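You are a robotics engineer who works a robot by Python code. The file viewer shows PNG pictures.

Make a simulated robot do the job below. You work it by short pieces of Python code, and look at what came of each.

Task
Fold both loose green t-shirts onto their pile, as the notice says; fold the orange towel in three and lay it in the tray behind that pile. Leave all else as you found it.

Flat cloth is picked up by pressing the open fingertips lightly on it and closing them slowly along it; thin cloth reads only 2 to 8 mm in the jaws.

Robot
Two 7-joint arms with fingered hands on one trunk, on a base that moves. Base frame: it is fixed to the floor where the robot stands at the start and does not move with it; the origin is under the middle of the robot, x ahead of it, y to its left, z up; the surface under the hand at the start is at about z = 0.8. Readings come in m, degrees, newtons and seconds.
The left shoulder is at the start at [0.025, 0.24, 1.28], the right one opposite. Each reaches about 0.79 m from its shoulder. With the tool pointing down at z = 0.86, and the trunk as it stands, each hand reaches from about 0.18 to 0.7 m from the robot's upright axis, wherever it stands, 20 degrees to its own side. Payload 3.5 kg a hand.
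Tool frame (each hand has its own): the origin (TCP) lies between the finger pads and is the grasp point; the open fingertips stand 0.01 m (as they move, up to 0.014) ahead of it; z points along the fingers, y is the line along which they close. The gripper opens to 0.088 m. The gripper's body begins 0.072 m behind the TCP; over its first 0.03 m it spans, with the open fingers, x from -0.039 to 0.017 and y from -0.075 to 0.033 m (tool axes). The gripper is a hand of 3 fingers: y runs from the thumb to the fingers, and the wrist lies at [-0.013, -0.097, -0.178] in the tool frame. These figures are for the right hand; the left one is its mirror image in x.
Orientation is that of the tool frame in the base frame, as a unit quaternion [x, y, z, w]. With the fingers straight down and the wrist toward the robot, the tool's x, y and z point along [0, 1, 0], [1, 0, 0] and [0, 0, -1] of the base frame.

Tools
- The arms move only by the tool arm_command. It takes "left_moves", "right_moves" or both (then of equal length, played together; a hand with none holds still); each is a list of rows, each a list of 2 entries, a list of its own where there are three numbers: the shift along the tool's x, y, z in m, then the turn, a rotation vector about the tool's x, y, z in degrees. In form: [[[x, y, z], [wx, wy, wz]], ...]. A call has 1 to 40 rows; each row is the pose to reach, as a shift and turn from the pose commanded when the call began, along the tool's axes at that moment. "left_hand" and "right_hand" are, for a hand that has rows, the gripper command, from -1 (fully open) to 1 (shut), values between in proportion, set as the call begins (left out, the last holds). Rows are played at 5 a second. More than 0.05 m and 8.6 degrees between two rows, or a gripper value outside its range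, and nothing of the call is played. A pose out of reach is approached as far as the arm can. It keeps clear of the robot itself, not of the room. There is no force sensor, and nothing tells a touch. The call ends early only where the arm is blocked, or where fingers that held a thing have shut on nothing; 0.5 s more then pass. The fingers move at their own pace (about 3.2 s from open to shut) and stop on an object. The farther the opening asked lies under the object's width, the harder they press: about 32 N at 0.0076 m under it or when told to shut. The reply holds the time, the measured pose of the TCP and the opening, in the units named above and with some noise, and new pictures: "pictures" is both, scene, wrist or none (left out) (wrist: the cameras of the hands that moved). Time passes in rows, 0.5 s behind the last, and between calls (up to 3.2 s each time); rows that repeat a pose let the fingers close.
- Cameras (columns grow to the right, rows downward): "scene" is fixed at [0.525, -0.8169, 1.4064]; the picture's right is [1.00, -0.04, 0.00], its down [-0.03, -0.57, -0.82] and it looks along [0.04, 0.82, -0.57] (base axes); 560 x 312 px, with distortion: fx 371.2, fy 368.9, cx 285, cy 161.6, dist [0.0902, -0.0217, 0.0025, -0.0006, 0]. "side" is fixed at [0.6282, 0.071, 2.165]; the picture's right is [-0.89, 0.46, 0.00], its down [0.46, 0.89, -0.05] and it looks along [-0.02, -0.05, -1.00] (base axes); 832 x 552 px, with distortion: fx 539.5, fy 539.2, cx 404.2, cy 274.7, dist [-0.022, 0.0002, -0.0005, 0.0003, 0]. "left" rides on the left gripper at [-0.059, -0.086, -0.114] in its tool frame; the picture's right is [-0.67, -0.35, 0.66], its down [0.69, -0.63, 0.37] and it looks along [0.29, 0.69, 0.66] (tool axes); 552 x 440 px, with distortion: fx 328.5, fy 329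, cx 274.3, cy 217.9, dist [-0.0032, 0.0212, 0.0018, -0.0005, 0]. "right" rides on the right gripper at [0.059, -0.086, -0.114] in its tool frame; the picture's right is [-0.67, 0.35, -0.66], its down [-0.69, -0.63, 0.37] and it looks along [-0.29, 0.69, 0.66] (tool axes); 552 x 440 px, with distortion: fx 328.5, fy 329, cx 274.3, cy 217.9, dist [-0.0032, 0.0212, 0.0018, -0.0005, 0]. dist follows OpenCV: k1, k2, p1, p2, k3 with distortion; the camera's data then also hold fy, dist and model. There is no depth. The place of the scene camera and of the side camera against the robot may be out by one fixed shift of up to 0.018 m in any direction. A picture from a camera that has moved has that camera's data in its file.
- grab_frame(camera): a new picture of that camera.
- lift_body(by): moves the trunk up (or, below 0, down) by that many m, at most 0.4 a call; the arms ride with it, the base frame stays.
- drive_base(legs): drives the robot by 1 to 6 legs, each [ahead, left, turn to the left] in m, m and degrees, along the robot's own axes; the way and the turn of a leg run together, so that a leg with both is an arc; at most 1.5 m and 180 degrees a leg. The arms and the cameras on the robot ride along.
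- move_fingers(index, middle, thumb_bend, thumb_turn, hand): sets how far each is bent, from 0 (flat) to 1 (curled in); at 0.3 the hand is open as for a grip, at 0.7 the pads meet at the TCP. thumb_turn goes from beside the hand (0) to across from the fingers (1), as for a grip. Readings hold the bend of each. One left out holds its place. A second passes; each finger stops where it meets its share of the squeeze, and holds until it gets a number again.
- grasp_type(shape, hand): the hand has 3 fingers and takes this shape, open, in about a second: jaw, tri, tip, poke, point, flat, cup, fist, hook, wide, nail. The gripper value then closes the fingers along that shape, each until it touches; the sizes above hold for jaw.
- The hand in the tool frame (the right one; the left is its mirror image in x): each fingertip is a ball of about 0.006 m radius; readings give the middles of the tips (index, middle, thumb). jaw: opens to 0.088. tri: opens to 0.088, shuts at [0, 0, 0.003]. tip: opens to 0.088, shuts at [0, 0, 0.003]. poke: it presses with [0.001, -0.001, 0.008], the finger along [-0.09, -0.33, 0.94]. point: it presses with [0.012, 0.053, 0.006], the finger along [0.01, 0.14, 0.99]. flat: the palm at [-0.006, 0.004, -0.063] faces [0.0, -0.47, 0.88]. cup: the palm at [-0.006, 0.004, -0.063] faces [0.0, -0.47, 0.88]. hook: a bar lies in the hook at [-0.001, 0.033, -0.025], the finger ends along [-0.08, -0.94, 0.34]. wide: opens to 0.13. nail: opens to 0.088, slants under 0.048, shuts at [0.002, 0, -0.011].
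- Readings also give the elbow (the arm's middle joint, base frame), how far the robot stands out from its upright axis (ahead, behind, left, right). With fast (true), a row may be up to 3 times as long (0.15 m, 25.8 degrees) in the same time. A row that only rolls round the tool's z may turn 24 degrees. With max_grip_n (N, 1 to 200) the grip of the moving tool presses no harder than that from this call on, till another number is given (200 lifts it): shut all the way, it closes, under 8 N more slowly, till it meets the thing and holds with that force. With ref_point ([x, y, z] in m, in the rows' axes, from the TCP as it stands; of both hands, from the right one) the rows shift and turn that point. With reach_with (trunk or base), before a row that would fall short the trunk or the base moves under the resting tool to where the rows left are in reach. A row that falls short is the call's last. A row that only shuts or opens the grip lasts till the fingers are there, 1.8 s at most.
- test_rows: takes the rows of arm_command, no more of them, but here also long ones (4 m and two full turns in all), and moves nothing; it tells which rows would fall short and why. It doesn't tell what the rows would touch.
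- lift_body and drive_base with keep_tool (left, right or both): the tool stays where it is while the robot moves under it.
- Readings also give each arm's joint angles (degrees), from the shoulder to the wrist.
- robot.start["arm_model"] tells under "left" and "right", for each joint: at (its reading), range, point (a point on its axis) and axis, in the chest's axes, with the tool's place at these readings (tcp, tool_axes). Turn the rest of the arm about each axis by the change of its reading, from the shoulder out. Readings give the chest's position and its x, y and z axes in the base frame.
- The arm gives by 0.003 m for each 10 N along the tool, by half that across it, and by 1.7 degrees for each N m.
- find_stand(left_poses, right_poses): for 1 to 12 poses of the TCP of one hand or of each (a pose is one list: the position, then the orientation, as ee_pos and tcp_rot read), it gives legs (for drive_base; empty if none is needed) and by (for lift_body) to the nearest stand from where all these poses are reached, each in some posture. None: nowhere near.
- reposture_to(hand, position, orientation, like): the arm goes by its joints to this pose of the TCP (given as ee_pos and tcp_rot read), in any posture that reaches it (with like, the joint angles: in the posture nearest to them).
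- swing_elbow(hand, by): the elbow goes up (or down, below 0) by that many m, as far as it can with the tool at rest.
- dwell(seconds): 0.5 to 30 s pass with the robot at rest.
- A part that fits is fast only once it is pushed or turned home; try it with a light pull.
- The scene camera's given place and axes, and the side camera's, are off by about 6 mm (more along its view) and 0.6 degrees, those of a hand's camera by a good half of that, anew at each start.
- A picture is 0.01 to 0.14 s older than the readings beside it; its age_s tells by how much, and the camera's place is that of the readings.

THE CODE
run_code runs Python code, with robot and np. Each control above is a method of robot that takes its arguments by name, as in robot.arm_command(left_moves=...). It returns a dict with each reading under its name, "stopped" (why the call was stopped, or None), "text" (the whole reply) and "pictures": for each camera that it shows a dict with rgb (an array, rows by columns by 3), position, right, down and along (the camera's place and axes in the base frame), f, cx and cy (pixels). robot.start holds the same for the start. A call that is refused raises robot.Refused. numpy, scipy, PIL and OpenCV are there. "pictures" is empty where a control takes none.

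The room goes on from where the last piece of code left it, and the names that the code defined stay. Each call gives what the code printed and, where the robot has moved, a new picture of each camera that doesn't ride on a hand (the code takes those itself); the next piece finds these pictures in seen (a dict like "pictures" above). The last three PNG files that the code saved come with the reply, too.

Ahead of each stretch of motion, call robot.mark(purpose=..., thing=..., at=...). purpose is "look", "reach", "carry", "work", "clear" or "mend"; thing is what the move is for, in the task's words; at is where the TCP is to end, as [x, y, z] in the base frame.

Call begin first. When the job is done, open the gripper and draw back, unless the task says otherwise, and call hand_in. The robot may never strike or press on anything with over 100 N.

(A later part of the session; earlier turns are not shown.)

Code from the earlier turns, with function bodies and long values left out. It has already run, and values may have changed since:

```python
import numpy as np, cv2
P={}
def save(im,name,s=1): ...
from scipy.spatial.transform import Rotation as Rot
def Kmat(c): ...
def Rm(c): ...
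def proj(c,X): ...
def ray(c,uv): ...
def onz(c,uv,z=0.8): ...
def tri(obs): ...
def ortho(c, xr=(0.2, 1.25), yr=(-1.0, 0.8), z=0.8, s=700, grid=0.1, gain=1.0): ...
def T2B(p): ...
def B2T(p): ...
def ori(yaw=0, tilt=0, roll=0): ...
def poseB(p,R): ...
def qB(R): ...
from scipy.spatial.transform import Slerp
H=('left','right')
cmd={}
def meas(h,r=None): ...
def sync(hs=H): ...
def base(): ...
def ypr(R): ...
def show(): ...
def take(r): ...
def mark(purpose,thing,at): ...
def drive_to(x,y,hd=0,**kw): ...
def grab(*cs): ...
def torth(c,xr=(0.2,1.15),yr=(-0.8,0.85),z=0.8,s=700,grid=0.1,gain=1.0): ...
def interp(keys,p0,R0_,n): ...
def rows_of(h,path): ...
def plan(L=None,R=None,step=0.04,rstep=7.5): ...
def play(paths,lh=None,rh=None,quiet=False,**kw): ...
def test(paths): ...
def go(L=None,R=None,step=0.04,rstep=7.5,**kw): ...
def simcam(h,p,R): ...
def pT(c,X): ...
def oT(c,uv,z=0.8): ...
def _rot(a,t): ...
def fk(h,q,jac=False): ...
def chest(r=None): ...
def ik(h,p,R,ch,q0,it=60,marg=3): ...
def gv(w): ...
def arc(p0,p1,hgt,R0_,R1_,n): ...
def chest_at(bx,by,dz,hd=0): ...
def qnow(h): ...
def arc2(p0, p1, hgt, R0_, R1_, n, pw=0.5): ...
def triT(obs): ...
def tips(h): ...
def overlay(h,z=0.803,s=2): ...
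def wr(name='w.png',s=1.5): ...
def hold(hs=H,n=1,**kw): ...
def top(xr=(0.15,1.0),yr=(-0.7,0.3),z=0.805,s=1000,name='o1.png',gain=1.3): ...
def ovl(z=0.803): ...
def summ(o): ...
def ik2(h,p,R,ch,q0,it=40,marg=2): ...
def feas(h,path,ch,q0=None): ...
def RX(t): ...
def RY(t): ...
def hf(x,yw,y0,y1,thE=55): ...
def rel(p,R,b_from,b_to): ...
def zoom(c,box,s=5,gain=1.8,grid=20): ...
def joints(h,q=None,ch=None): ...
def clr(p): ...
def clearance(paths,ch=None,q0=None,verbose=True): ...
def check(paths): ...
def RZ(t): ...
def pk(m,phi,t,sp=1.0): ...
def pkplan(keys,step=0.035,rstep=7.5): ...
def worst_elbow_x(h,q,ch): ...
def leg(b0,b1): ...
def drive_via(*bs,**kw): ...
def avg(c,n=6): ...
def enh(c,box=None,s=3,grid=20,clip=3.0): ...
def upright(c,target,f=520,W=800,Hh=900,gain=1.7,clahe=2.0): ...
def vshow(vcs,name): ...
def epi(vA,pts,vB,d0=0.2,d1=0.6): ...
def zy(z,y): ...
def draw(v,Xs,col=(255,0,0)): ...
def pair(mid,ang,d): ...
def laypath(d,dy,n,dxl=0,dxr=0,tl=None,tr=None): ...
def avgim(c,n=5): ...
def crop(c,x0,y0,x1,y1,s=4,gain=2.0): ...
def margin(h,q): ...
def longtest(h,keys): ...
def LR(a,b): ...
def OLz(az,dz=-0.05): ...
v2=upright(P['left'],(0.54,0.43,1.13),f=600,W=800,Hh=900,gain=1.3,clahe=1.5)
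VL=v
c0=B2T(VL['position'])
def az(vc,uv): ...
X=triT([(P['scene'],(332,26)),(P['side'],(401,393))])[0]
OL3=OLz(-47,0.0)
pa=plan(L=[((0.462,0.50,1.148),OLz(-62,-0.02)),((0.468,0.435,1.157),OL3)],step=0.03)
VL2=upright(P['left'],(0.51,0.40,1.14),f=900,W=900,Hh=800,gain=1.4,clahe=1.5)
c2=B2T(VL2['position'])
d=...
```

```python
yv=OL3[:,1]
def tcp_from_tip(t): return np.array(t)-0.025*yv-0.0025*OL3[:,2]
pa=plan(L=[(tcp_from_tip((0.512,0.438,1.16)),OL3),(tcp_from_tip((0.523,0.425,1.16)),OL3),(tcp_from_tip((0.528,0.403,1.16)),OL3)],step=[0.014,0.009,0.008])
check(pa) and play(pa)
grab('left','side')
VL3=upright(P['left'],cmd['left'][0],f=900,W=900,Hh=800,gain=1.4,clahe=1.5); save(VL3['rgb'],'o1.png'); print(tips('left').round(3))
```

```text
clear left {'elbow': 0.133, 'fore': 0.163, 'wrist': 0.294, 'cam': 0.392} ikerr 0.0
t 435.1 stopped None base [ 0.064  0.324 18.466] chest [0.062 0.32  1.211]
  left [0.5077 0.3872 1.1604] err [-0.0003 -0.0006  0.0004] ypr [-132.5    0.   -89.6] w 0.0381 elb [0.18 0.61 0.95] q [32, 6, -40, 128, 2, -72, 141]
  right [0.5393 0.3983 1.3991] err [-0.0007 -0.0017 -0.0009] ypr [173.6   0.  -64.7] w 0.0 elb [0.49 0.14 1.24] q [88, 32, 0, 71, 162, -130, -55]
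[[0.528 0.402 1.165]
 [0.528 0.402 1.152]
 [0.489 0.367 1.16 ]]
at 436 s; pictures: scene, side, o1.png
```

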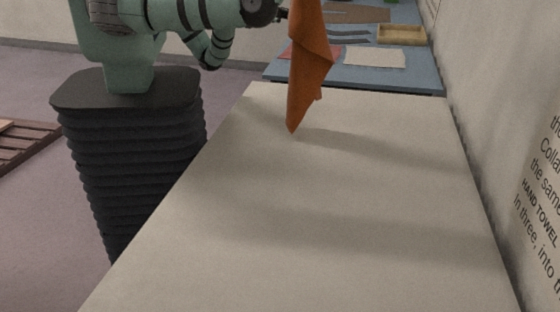

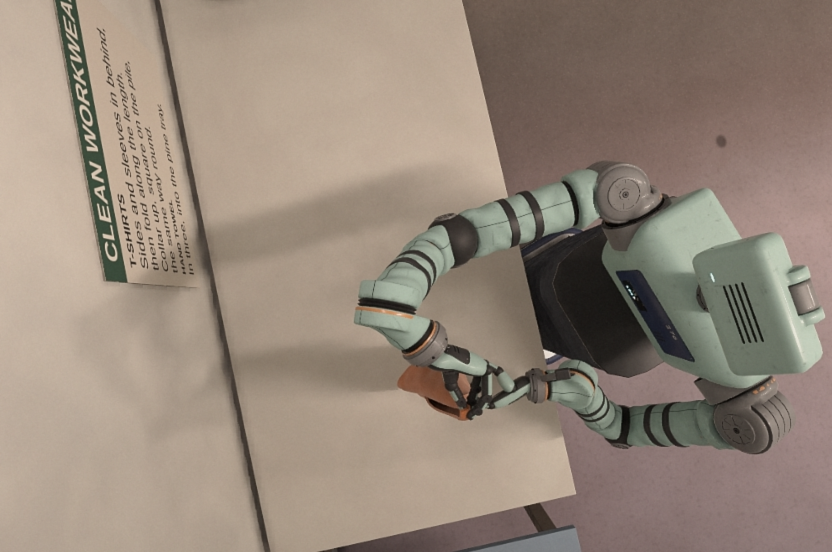

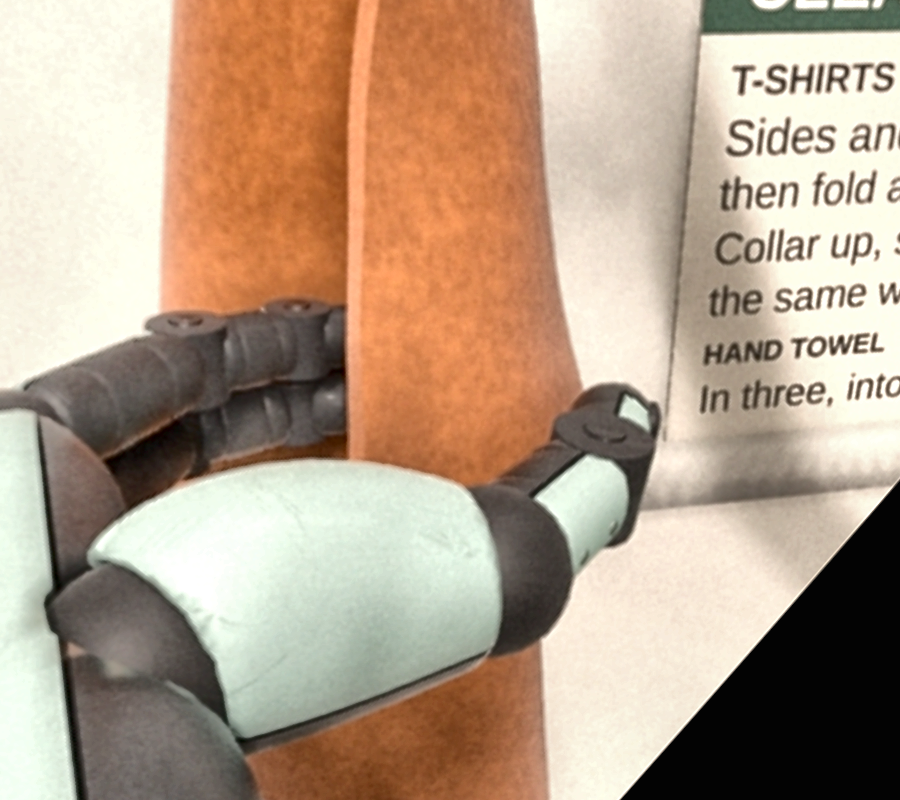

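```python
hold(('left',),lh=1)
mark('work','orange towel',(0.50,0.59,1.36))
pa=plan(L=[((0.485,0.405,1.16),OL3),((0.47,0.47,1.17),OLz(-55,-0.1))],step=0.025)
check(pa) and play(pa)
grab('left','side','scene')
VL3=upright(P['left'],cmd['left'][0],f=800,W=900,Hh=800,gain=1.4,clahe=1.5); save(VL3['rgb'],'o1.png')
```

```text
t 439.6 stopped None base [ 0.064  0.324 18.466] chest [0.062 0.321 1.211]
  left [0.5076 0.3876 1.1604] err [-0.0004 -0.0002  0.0004] ypr [-132.5    0.   -89.6] w 0.0 elb [0.18 0.61 0.95] q [32, 6, -40, 128, 2, -72, 141]
  right [0.5393 0.3985 1.3991] err [-0.0007 -0.0015 -0.0009] ypr [173.4   0.1 -64.6] w 0.0 elb [0.49 0.14 1.24] q [88, 32, 0, 71, 162, -130, -55]
 clear left {'elbow': 0.136, 'fore': 0.165, 'wrist': 0.295, 'cam': 0.394} ikerr 0.0
t 441.3 stopped None base [ 0.064  0.324 18.466] chest [0.061 0.322 1.211]
  left [0.4683 0.4708 1.1711] err [-0.0017  0.0008  0.0011] ypr [ 36.5  -0.2 -84.3] w 0.0 elb [0.15 0.72 0.98] q [32, 27, -26, 140, 34, -72, 135]
  right [0.5382 0.4008 1.3984] err [-0.0018  0.0008 -0.0016] ypr [173.4   0.1 -64.6] w 0.0 elb [0.49 0.14 1.24] q [88, 32, 0, 71, 161, -130, -55]
at 442 s; pictures: scene, side, o1.png
```

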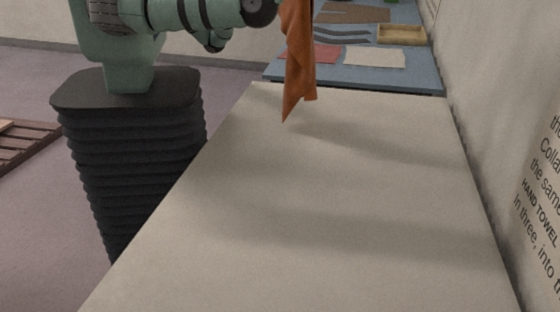

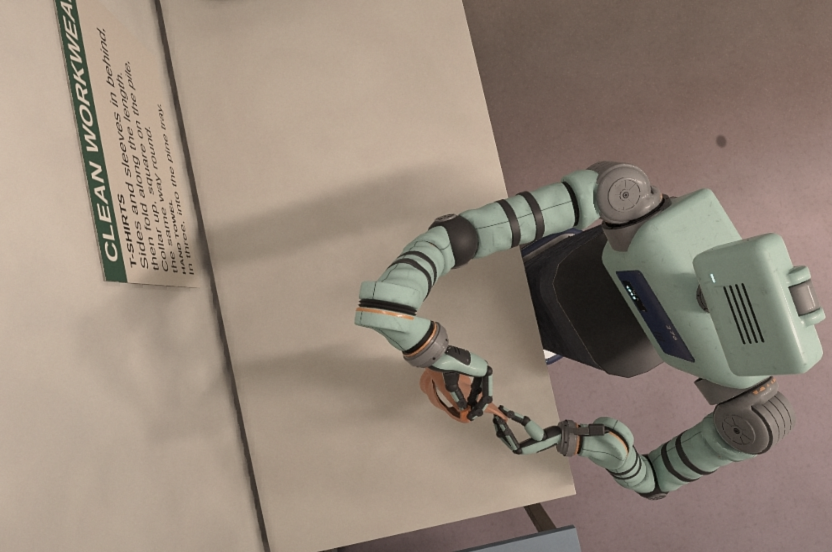

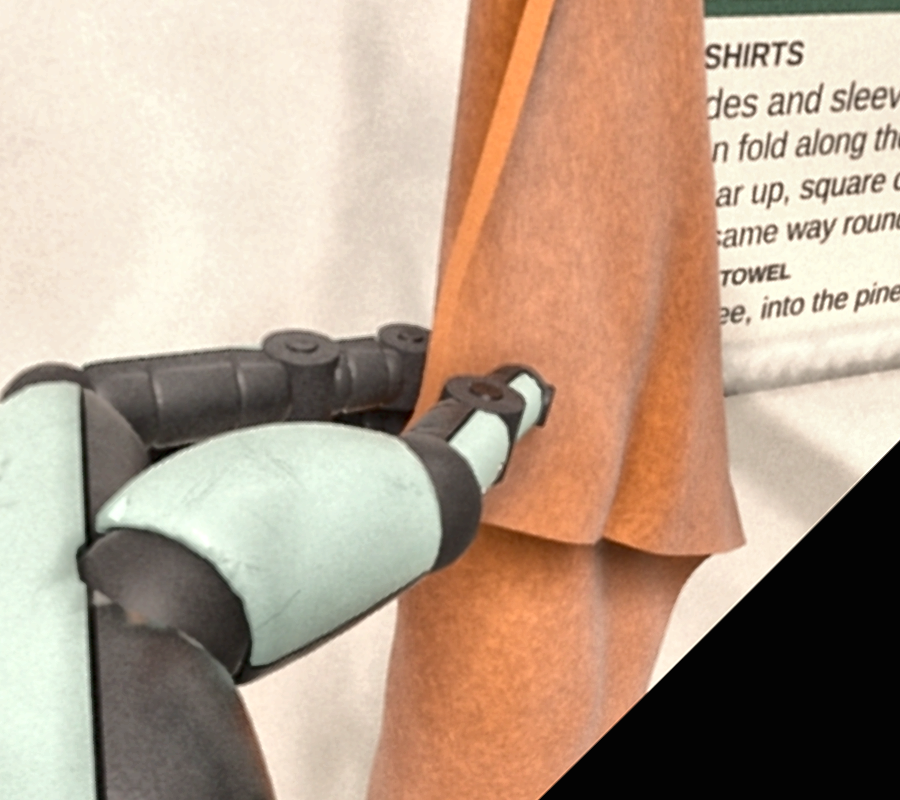

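```python
hd=base()[2]; bxy=base()[:2]
ah=np.array([np.cos(np.radians(hd)),np.sin(np.radians(hd)),0]); lf=np.array([-ah[1],ah[0],0])
pL,RL=cmd['left'];pR,RR_=cmd['right']
m0=(pL+pR)/2; d0=pL-pR; m1=np.r_[bxy,1.36]+0.53*ah; DW=0.24
def sl(R0_,R1_,t): return Slerp([0,1],Rot.from_matrix([R0_,R1_]))(t).as_matrix()
def mk(N,midR=None):
    out={'left':[],'right':[]}
    for i in range(1,N+1):
        t=i/N; u=d0/np.linalg.norm(d0); a=np.arccos(u@lf); d=(np.sin((1-t)*a)*u+np.sin(t*a)*lf)/np.sin(a)*(DW-0.012*np.sin(np.pi*t)+(np.linalg.norm(d0)-DW)*max(0,1-5*t))
        m=m0+(m1-m0)*t
        R1_=ori(hd+8,30)
        Rr=sl(RR_,R1_,t) if midR is None else (sl(RR_,midR,2*t) if t<=.5 else sl(midR,R1_,2*t-1))
        out['left'].append((m+d/2,sl(RL,ori(hd-8,30),t))); out['right'].append((m-d/2,Rr))
    return out
pa=mk(20); print(np.degrees(Rot.from_matrix(RR_.T@ori(hd+8,30)).magnitude()))
print(check(pa))
for h in H: print(h,summ(feas(h,pa[h],chest(),q0=qnow(h))))
print([R[:,2].round(2) for p,R in pa['right'][::4]])
```

```text
137.32500152419698
 clear left {'elbow': 0.181, 'fore': 0.212, 'wrist': 0.339, 'cam': 0.427} ikerr 0.0
 clear right {'elbow': 0.318, 'fore': 0.386, 'wrist': 0.409, 'cam': 0.449} ikerr 0.0
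True
left 139 139 138 138 137 136 134 133 131 129 127 125 123 121 119 117 114 112 109 107
right  73  78  82  86  90  94  97 101 103 106 108 110 111 112 112 112 112 110 109 106
[array([ 0.15,  0.89, -0.43]), array([ 0.36,  0.82, -0.44]), array([ 0.52,  0.68, -0.52]), array([ 0.58,  0.5 , -0.64]), array([ 0.54,  0.33, -0.77])]
at 445 s; pictures: scene, side
```

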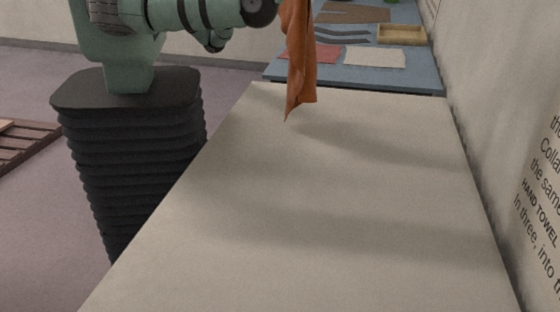

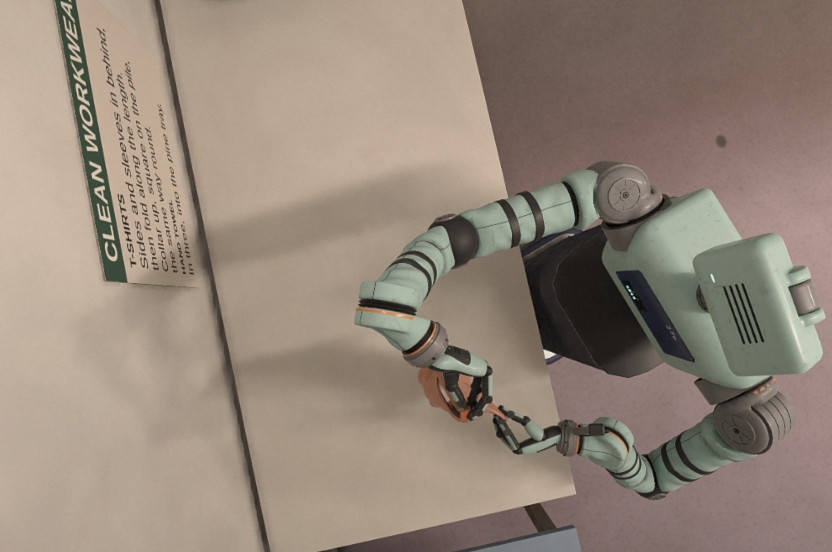

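```python
mark('work','orange towel',(0.63,-0.20,1.36))
ok=play(pa)
if ok:
    r=drive_to(0.092,-0.08,0); print(r['stopped']); show()
grab('scene','side','left','right'); wr()
```

```text
t 449.9 stopped None base [ 0.064  0.324 18.466] chest [0.061 0.321 1.212]
  left [0.5272 0.6052 1.3603] err [-0.0011 -0.      0.0003] ypr [10.5 30.1  0.1] w 0.0 elb [0.24 0.78 1.29] q [92, 53, -33, 108, 89, -115, 91]
  right [0.6028 0.3775 1.3597] err [-0.0015 -0.0001 -0.0003] ypr [26.5 30.1 -0.2] w 0.0 elb [0.49 0.1  1.25] q [87, 43, -22, 108, 87, -128, 90]
None
t 453.1 stopped None base [ 0.092 -0.078  0.366] chest [ 0.089 -0.079  1.212]
  left [0.6202 0.0457 1.3605] err [0. 0. 0.] ypr [-7.6 30.1  0.2] w 0.0 elb [0.4  0.3  1.29] q [92, 53, -33, 108, 89, -115, 91]
  right [ 0.6215 -0.1942  1.3596] err [0. 0. 0.] ypr [ 8.4 30.1 -0.1] w 0.0 elb [ 0.43 -0.42  1.25] q [87, 43, -22, 108, 87, -128, 90]
at 454 s; pictures: scene, side, w.png
```

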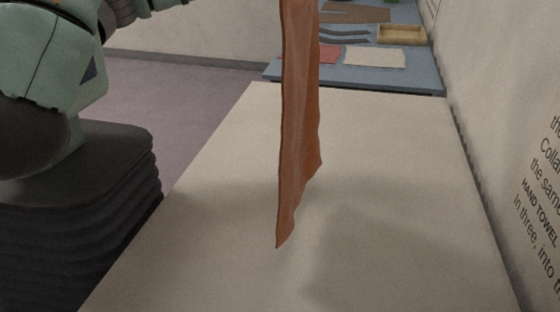

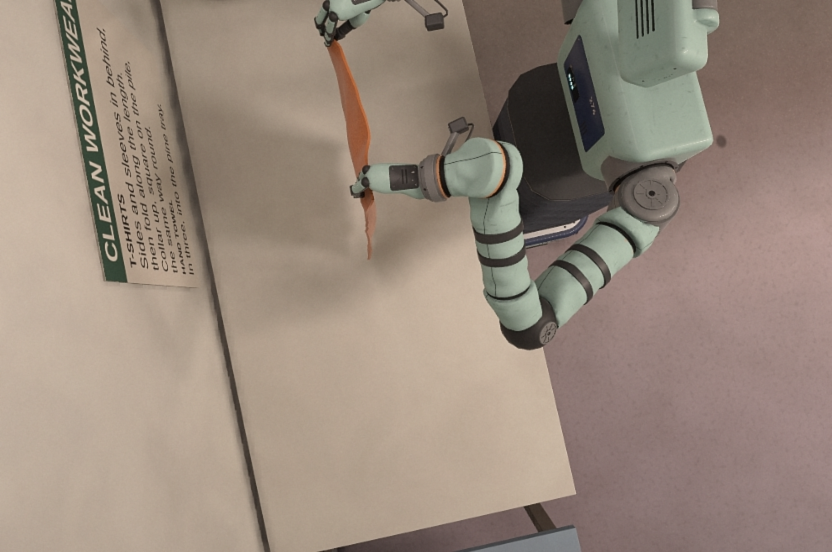

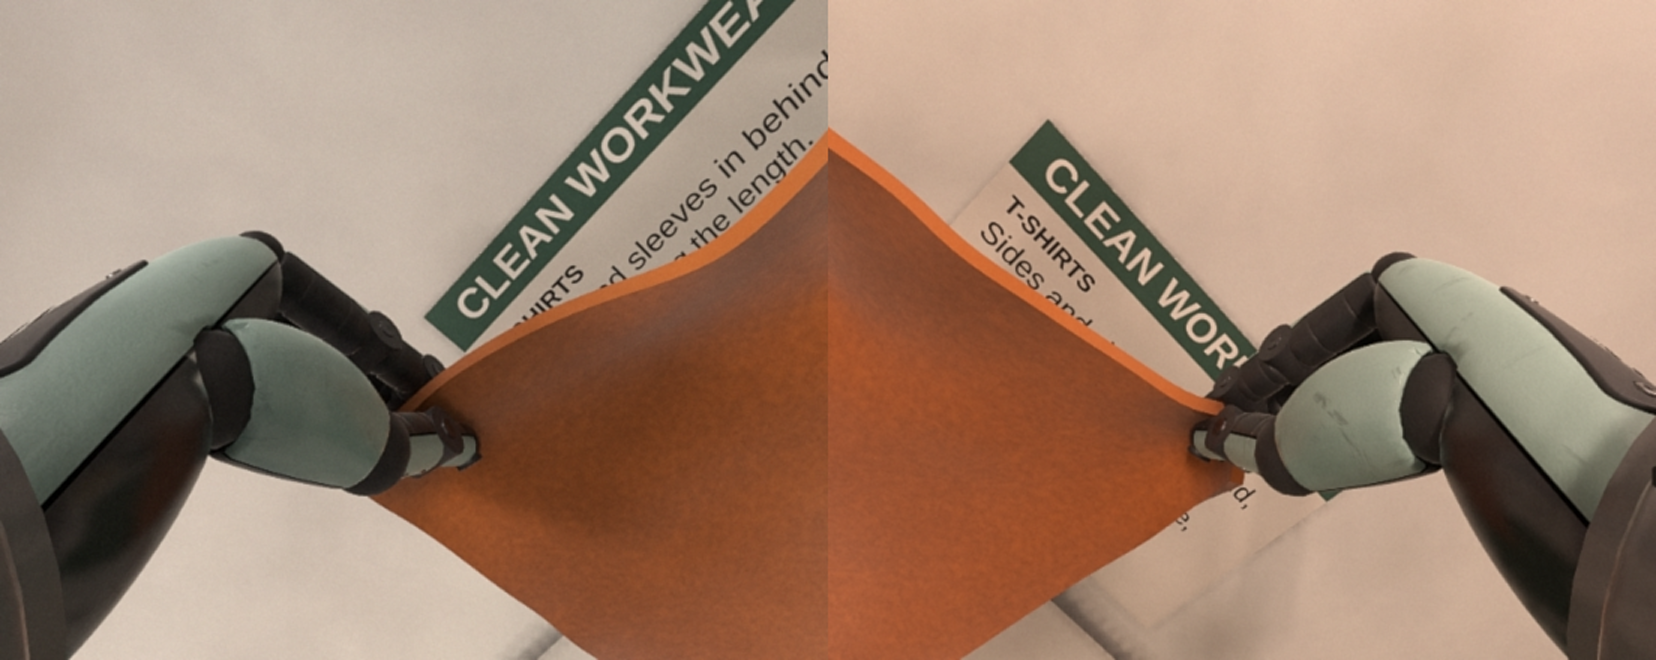

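```python
grab('scene','side')
def omask(im):
    im=im.astype(int); return (im[...,0]>im[...,1]*1.45)&(im[...,0]>im[...,2]*1.9)&(im[...,0]>60)
m=omask(P['scene']['rgb']); m[:60]=0; v,u=np.nonzero(m); i=v.argmax(); a=(u[i],v[i]); j=np.argmax(u+0.3*v); b=(u[j],v[j]); print(a,b)
m=omask(P['side']['rgb']); v,u=np.nonzero(m); i=v.argmax(); c=(u[i],v[i]); print(c)
print(triT([(P['scene'],b),(P['side'],c)]))
for z in(0.85,0.86,0.87,0.88): print(z,oT(P['scene'],a,z).round(3))
```

```text
(np.int64(273), np.int64(243)) (np.int64(313), np.int64(173))
(np.int64(372), np.int64(252))
(array([0.6322, 0.093 , 0.857 ]), [array([2.5, 0.1]), array([ 2.4, -0.9])])
0.85 [ 0.584 -0.15   0.85 ]
0.86 [ 0.586 -0.159  0.86 ]
0.87 [ 0.588 -0.168  0.87 ]
0.88 [ 0.591 -0.177  0.88 ]
at 454 s; pictures: none, as the robot has not moved
```

```python
yc=-0.075
def tw(x,z,t,toe=8,y=None,d=0.24):
    y=yc if y is None else y
    return (np.array([x,y+d/2,z]),ori(-toe,t)),(np.array([x,y-d/2,z]),ori(toe,t))
def twplan(keys,**kw):
    ps=[tw(*k) for k in keys]; return plan(L=[p[0] for p in ps],R=[p[1] for p in ps],**kw)
mark('work','orange towel',(0.43,-0.195,0.95))
pa=twplan([(0.72,1.35,32),(0.795,1.325,34),(0.795,1.30,34),(0.765,1.275,32),(0.60,1.115,20,10),(0.435,0.955,5,14)],step=[0.035,0.025,0.013,0.02,0.033,0.033])
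print(len(pa['left']))
check(pa) and play(pa)
top(xr=(0.25,0.9),yr=(-0.4,0.25),z=0.805,s=1400)
avgim('scene',3);save(crop('scene',150,100,420,312,4,1.6),'o2.png')
```

```text
25
 clear left {'elbow': 0.13, 'fore': 0.152, 'wrist': 0.272, 'cam': 0.235} ikerr 0.0105
 clear right {'elbow': 0.131, 'fore': 0.152, 'wrist': 0.272, 'cam': 0.236} ikerr 0.0096
left hand would fall short: row 25 (row 25: the arm would meet the robot's body; short by 0.018 m and 1.0 degrees; the last pose is in reach with the trunk moved by 0.05 m; with reach_with the robot looks for a place from which the rows are in reach)
right hand would fall short: row 25 (row 25: the arm would meet the robot's body; short by 0.018 m and 1.0 degrees; the last pose is in reach with the trunk moved by 0.05 m; with reach_with the robot looks for a place from which the rows are in reach)
left
at 454 s; pictures: scene, side, o1.png, o2.png
```

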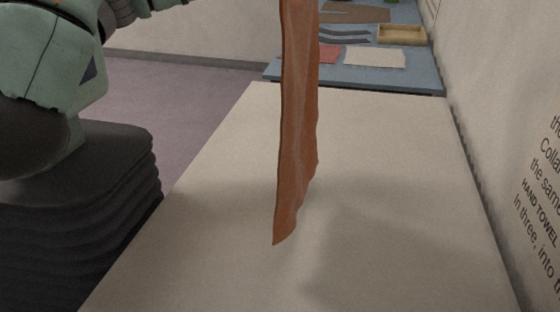

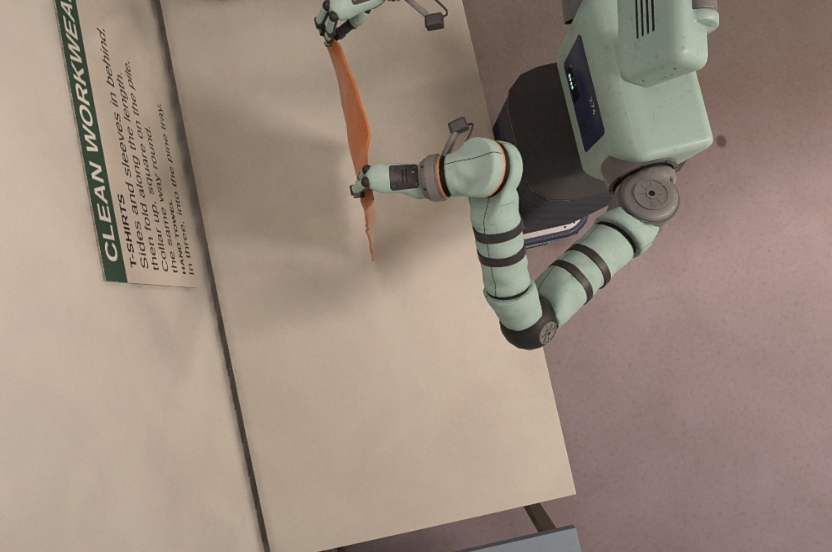

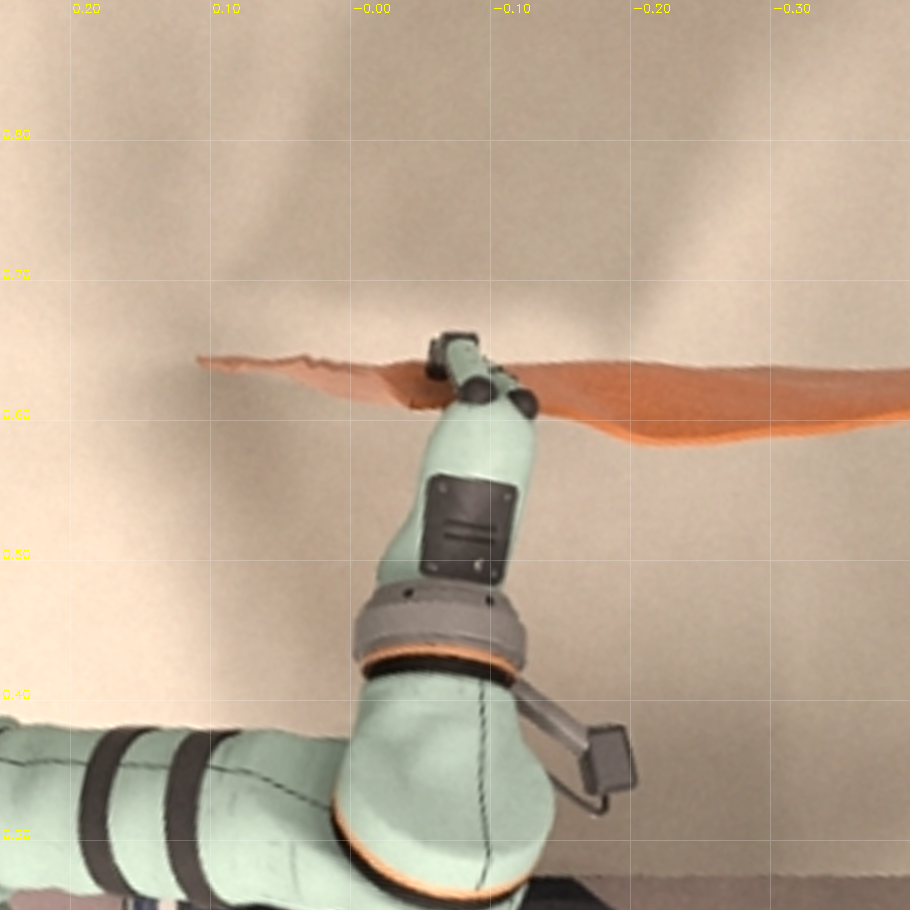

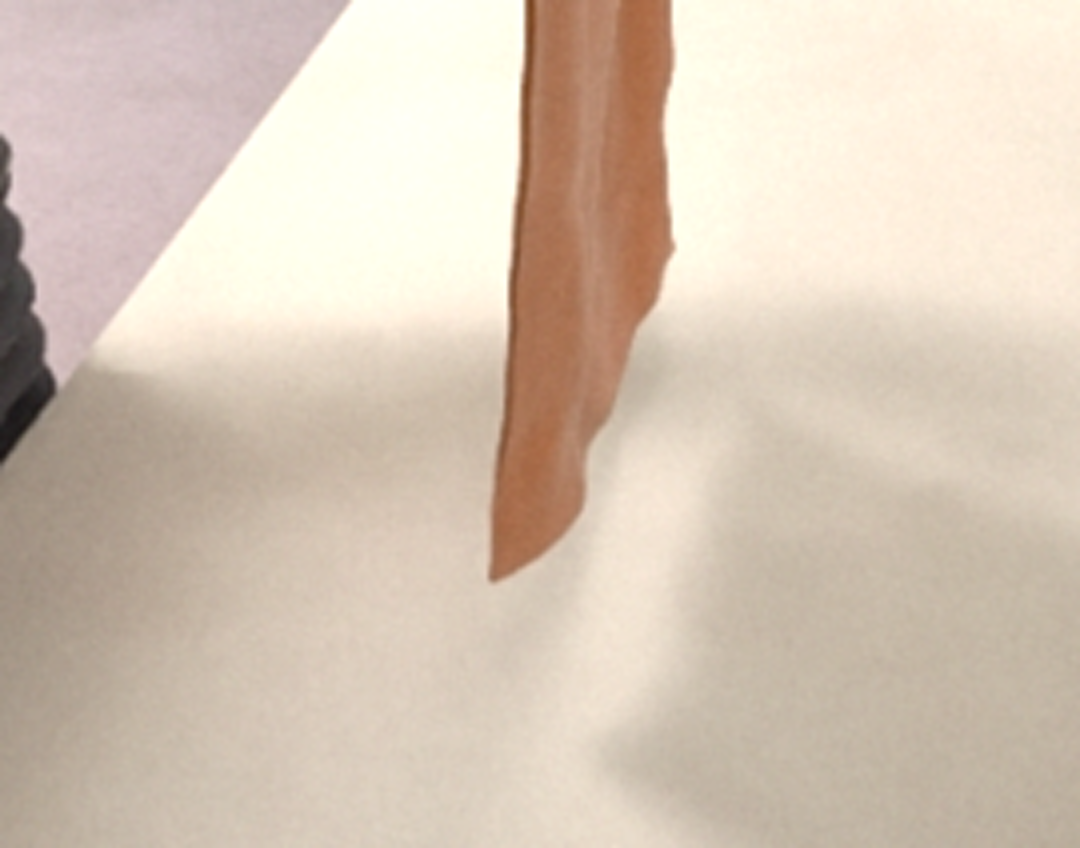

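```python
pa=twplan([(0.72,1.35,32),(0.81,1.335,35),(0.815,1.312,35),(0.785,1.283,33),(0.61,1.12,18,10),(0.452,0.968,-8,16)],step=[0.035,0.025,0.012,0.016,0.033,0.033])
print(len(pa['left']))
check(pa) and play(pa)
top(xr=(0.25,0.9),yr=(-0.4,0.25),z=0.805,s=1400)
avgim('scene',3);save(crop('scene',150,100,420,312,4,1.6),'o2.png')
```

```text
27
 clear left {'elbow': 0.195, 'fore': 0.224, 'wrist': 0.306, 'cam': 0.267} ikerr 0.0
 clear right {'elbow': 0.161, 'fore': 0.199, 'wrist': 0.306, 'cam': 0.268} ikerr 0.0
t 461.0 stopped None base [ 0.092 -0.078  0.366] chest [ 0.089 -0.078  1.211]
  left [0.4526 0.0458 0.9675] err [ 0.0006  0.0008 -0.0005] ypr [-15.9  -7.8  -0.1] w 0.0 elb [0.34 0.36 1.1 ] q [51, 53, -52, 138, 82, -113, 104]
  right [ 0.453  -0.1942  0.9687] err [0.001  0.0008 0.0007] ypr [16. -8. -0.] w 0.0 elb [ 0.33 -0.48  1.04] q [41, 43, -41, 138, 85, -129, 104]
at 461 s; pictures: scene, side, o1.png, o2.png
```

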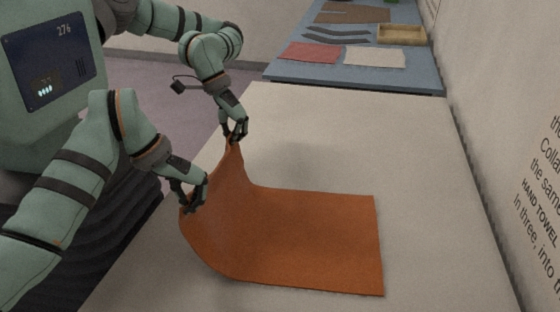

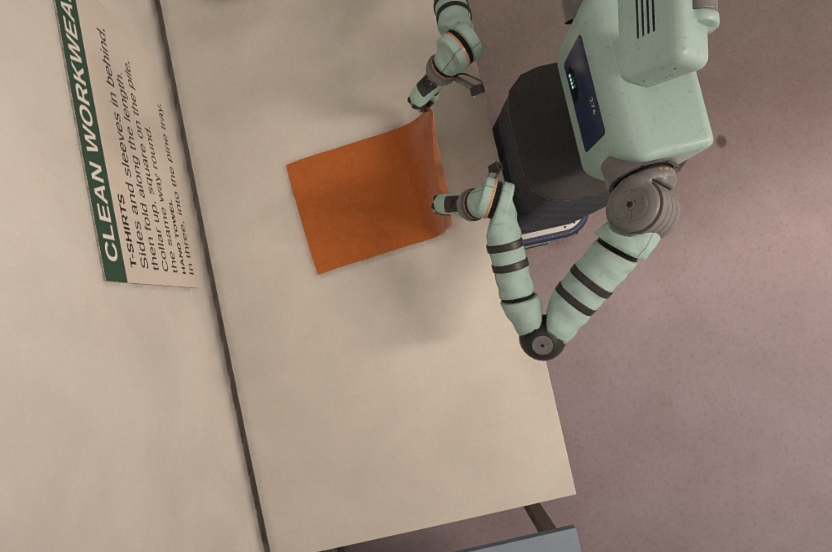

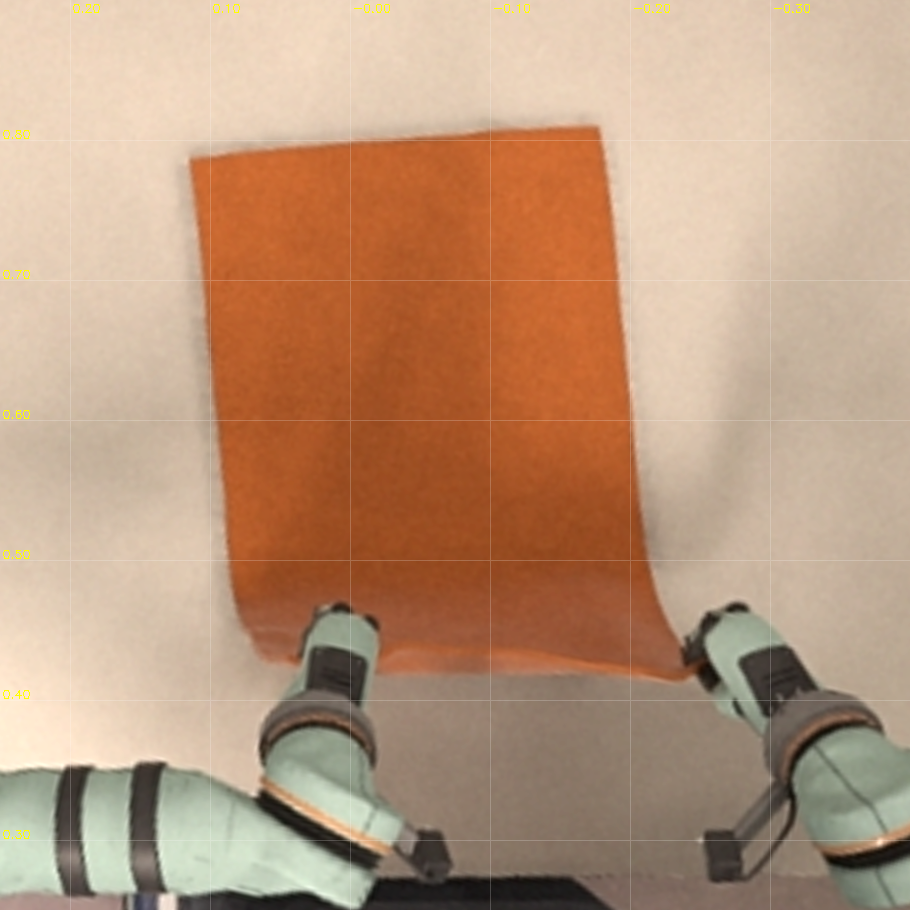

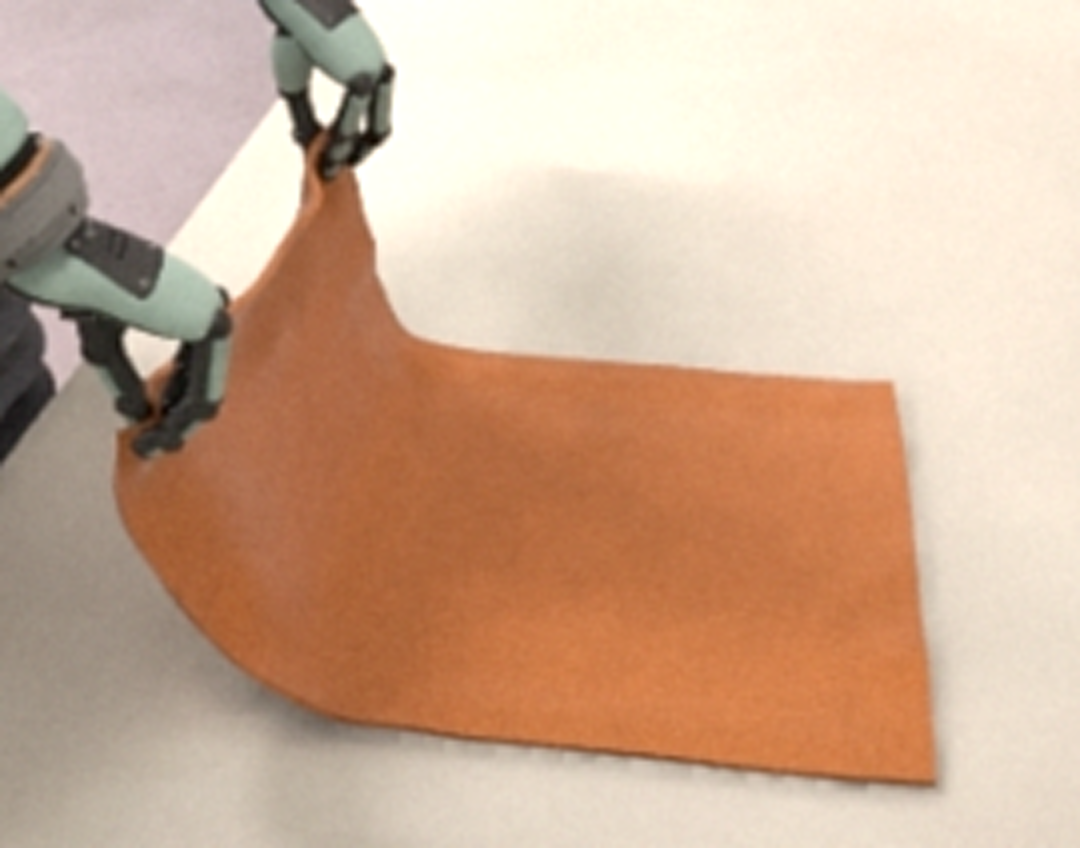

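```python
PH=5.2; F=np.array([0.8035,-0.0315,0]); av=RZ(PH)@[1,0,0]; lv=RZ(PH)@[0,1,0]
def tp(s,z,t,toe=8,off=-0.006,d=0.24,ph=None):
    ph=PH if ph is None else ph
    m=F-s*av+off*lv+[0,0,z]; l=RZ(ph)@[0,1,0]
    return (m+l*d/2,RZ(ph)@ori(-toe,t)),(m-l*d/2,RZ(ph)@ori(toe,t))
def tpplan(keys,**kw):
    ps=[tp(*k) for k in keys]; return plan(L=[p[0] for p in ps],R=[p[1] for p in ps],**kw)
pa=tpplan([(0.315,0.955,-20,13,-0.006,0.24,2.5),(0.27,0.925,-34,9,-0.006,0.24,4.5),(0.235,0.882,-46,5),(0.218,0.838,-54,2)],step=0.02,rstep=6)
mark('work','orange towel',pa['right'][-1][0])
print(len(pa['left']))
check(pa) and play(pa,pictures='wrist'); wr()
top(xr=(0.3,0.9),yr=(-0.35,0.25),z=0.81,s=1500)
avgim('scene',3);save(crop('scene',150,100,420,312,4,1.6),'o2.png')
```

```text
12
 clear left {'elbow': 0.229, 'fore': 0.189, 'wrist': 0.169, 'cam': 0.149} ikerr 0.0
 clear right {'elbow': 0.201, 'fore': 0.199, 'wrist': 0.169, 'cam': 0.149} ikerr 0.0002
t 464.0 stopped None base [ 0.092 -0.078  0.366] chest [ 0.09  -0.077  1.212]
  left [0.5773 0.0634 0.8374] err [ 0.0012  0.0012 -0.0006] ypr [  2.9 -53.8   0. ] w 0.0 elb [0.41 0.21 1.09] q [63, 24, -56, 49, 110, -115, 73]
  right [ 0.601  -0.176   0.8378] err [ 0.0032  0.0007 -0.0002] ypr [  7.5 -53.8  -0.1] w 0.0 elb [ 0.42 -0.25  1.11] q [73, 5, -43, 15, 92, -111, 49]
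at 464 s; pictures: scene, side, w.png, o1.png, o2.png
```

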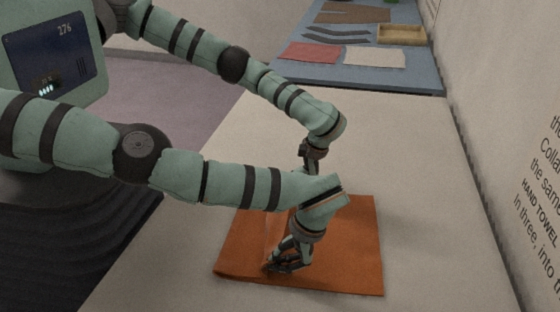

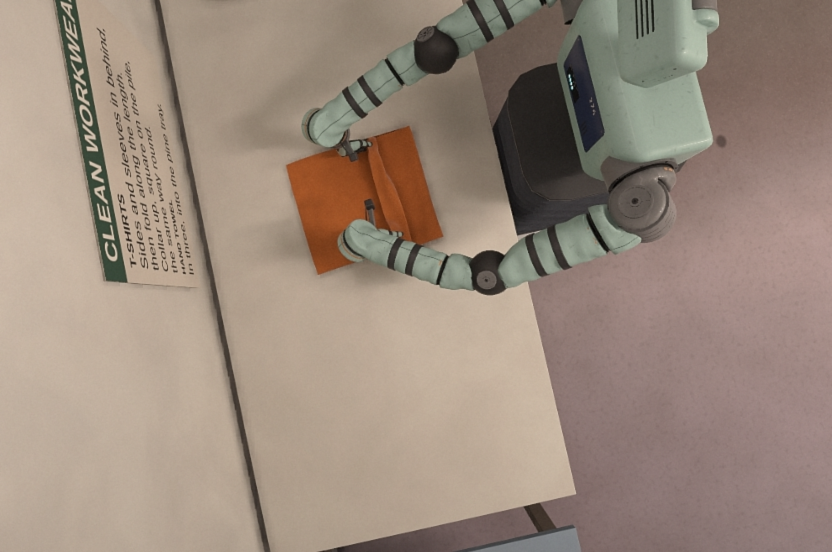

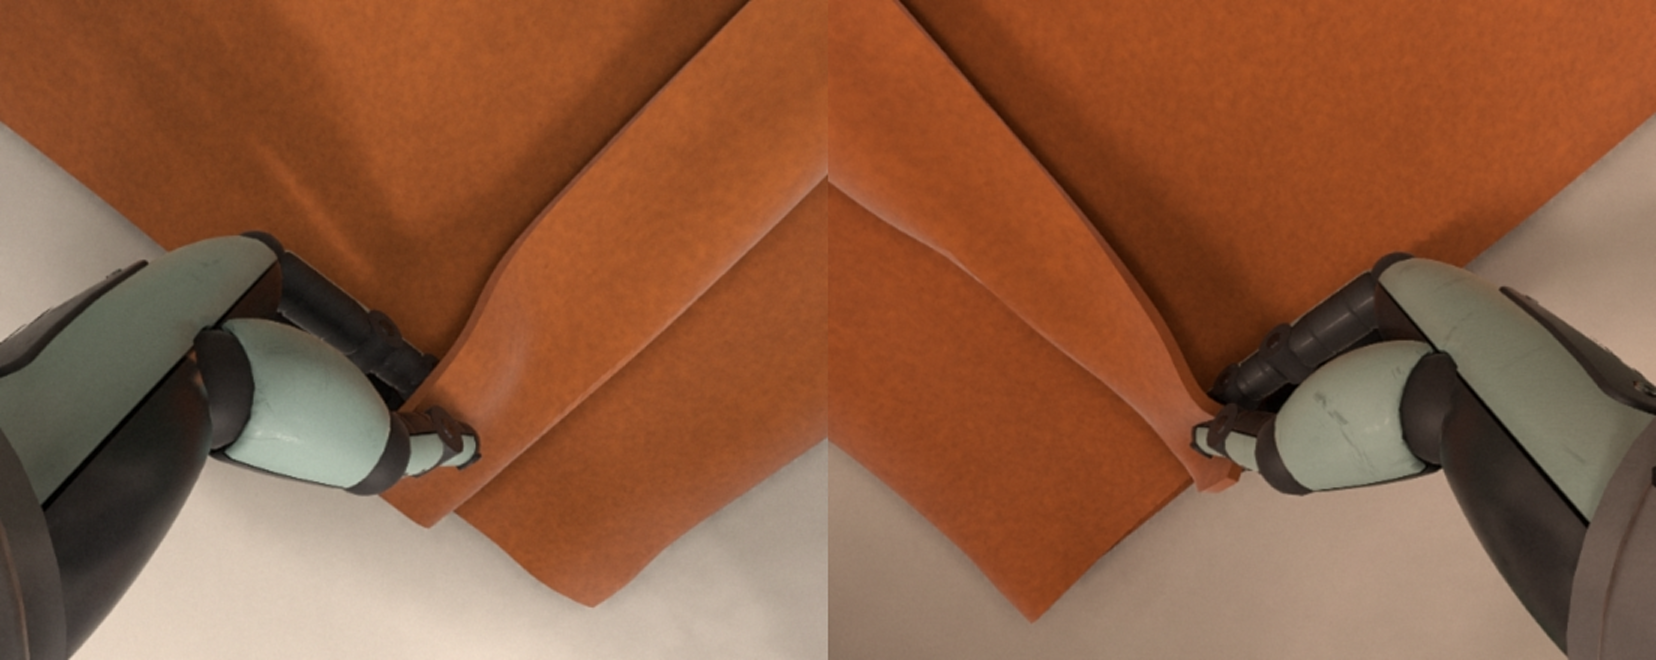

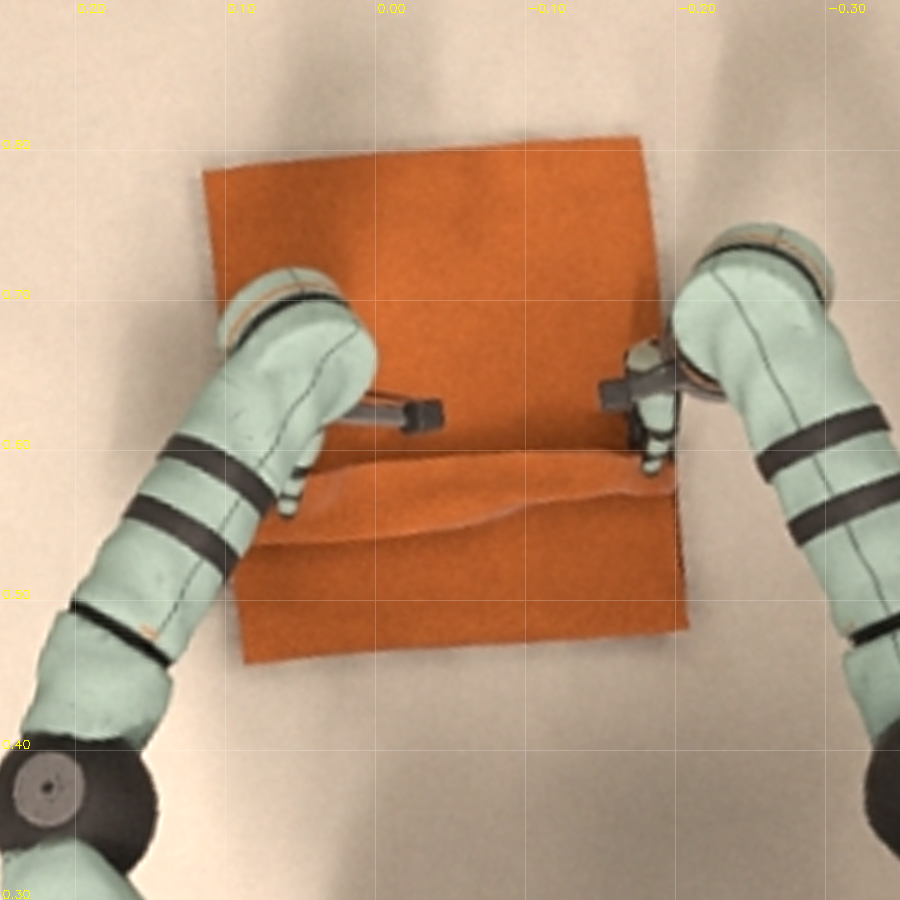

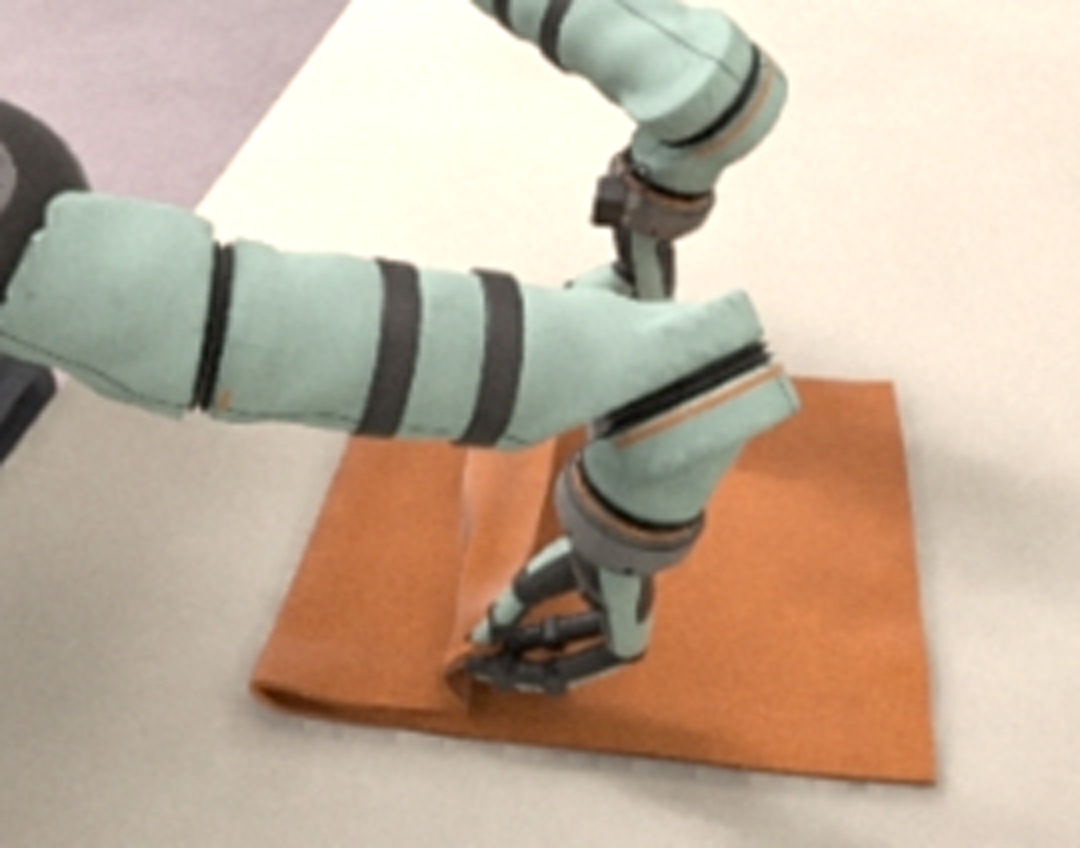

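```python
mark('mend','orange towel',tp(0.24,0.846,-54)[1][0])
pa=tpplan([(0.235,0.885,-46,5),(0.275,0.93,-34,9),(0.335,0.948,-24,14),(0.385,0.912,-27,17),(0.345,0.885,-43,10),(0.29,0.865,-52,5),(0.24,0.846,-54,2)],step=0.026,rstep=7)
print(len(pa['left']))
check(pa) and play(pa,pictures='wrist'); wr()
top(xr=(0.3,0.9),yr=(-0.35,0.25),z=0.81,s=1500)
avgim('scene',3);save(crop('scene',150,100,420,312,4,1.6),'o2.png')
```

```text
20
 clear left {'elbow': 0.213, 'fore': 0.192, 'wrist': 0.177, 'cam': 0.157} ikerr 0.0
 clear right {'elbow': 0.169, 'fore': 0.194, 'wrist': 0.177, 'cam': 0.157} ikerr 0.0
t 468.6 stopped None base [ 0.092 -0.078  0.366] chest [ 0.091 -0.077  1.212]
  left [0.5556 0.0615 0.8453] err [ 0.0014  0.0013 -0.0007] ypr [  3.2 -54.2   0. ] w 0.0 elb [0.4  0.24 1.09] q [62, 29, -59, 61, 114, -115, 80]
  right [ 0.5774 -0.1783  0.8463] err [0.0015 0.0004 0.0003] ypr [  7.2 -54.1  -0.2] w 0.0 elb [ 0.41 -0.31  1.07] q [62, 14, -42, 44, 99, -126, 70]
at 469 s; pictures: scene, side, w.png, o1.png, o2.png
```

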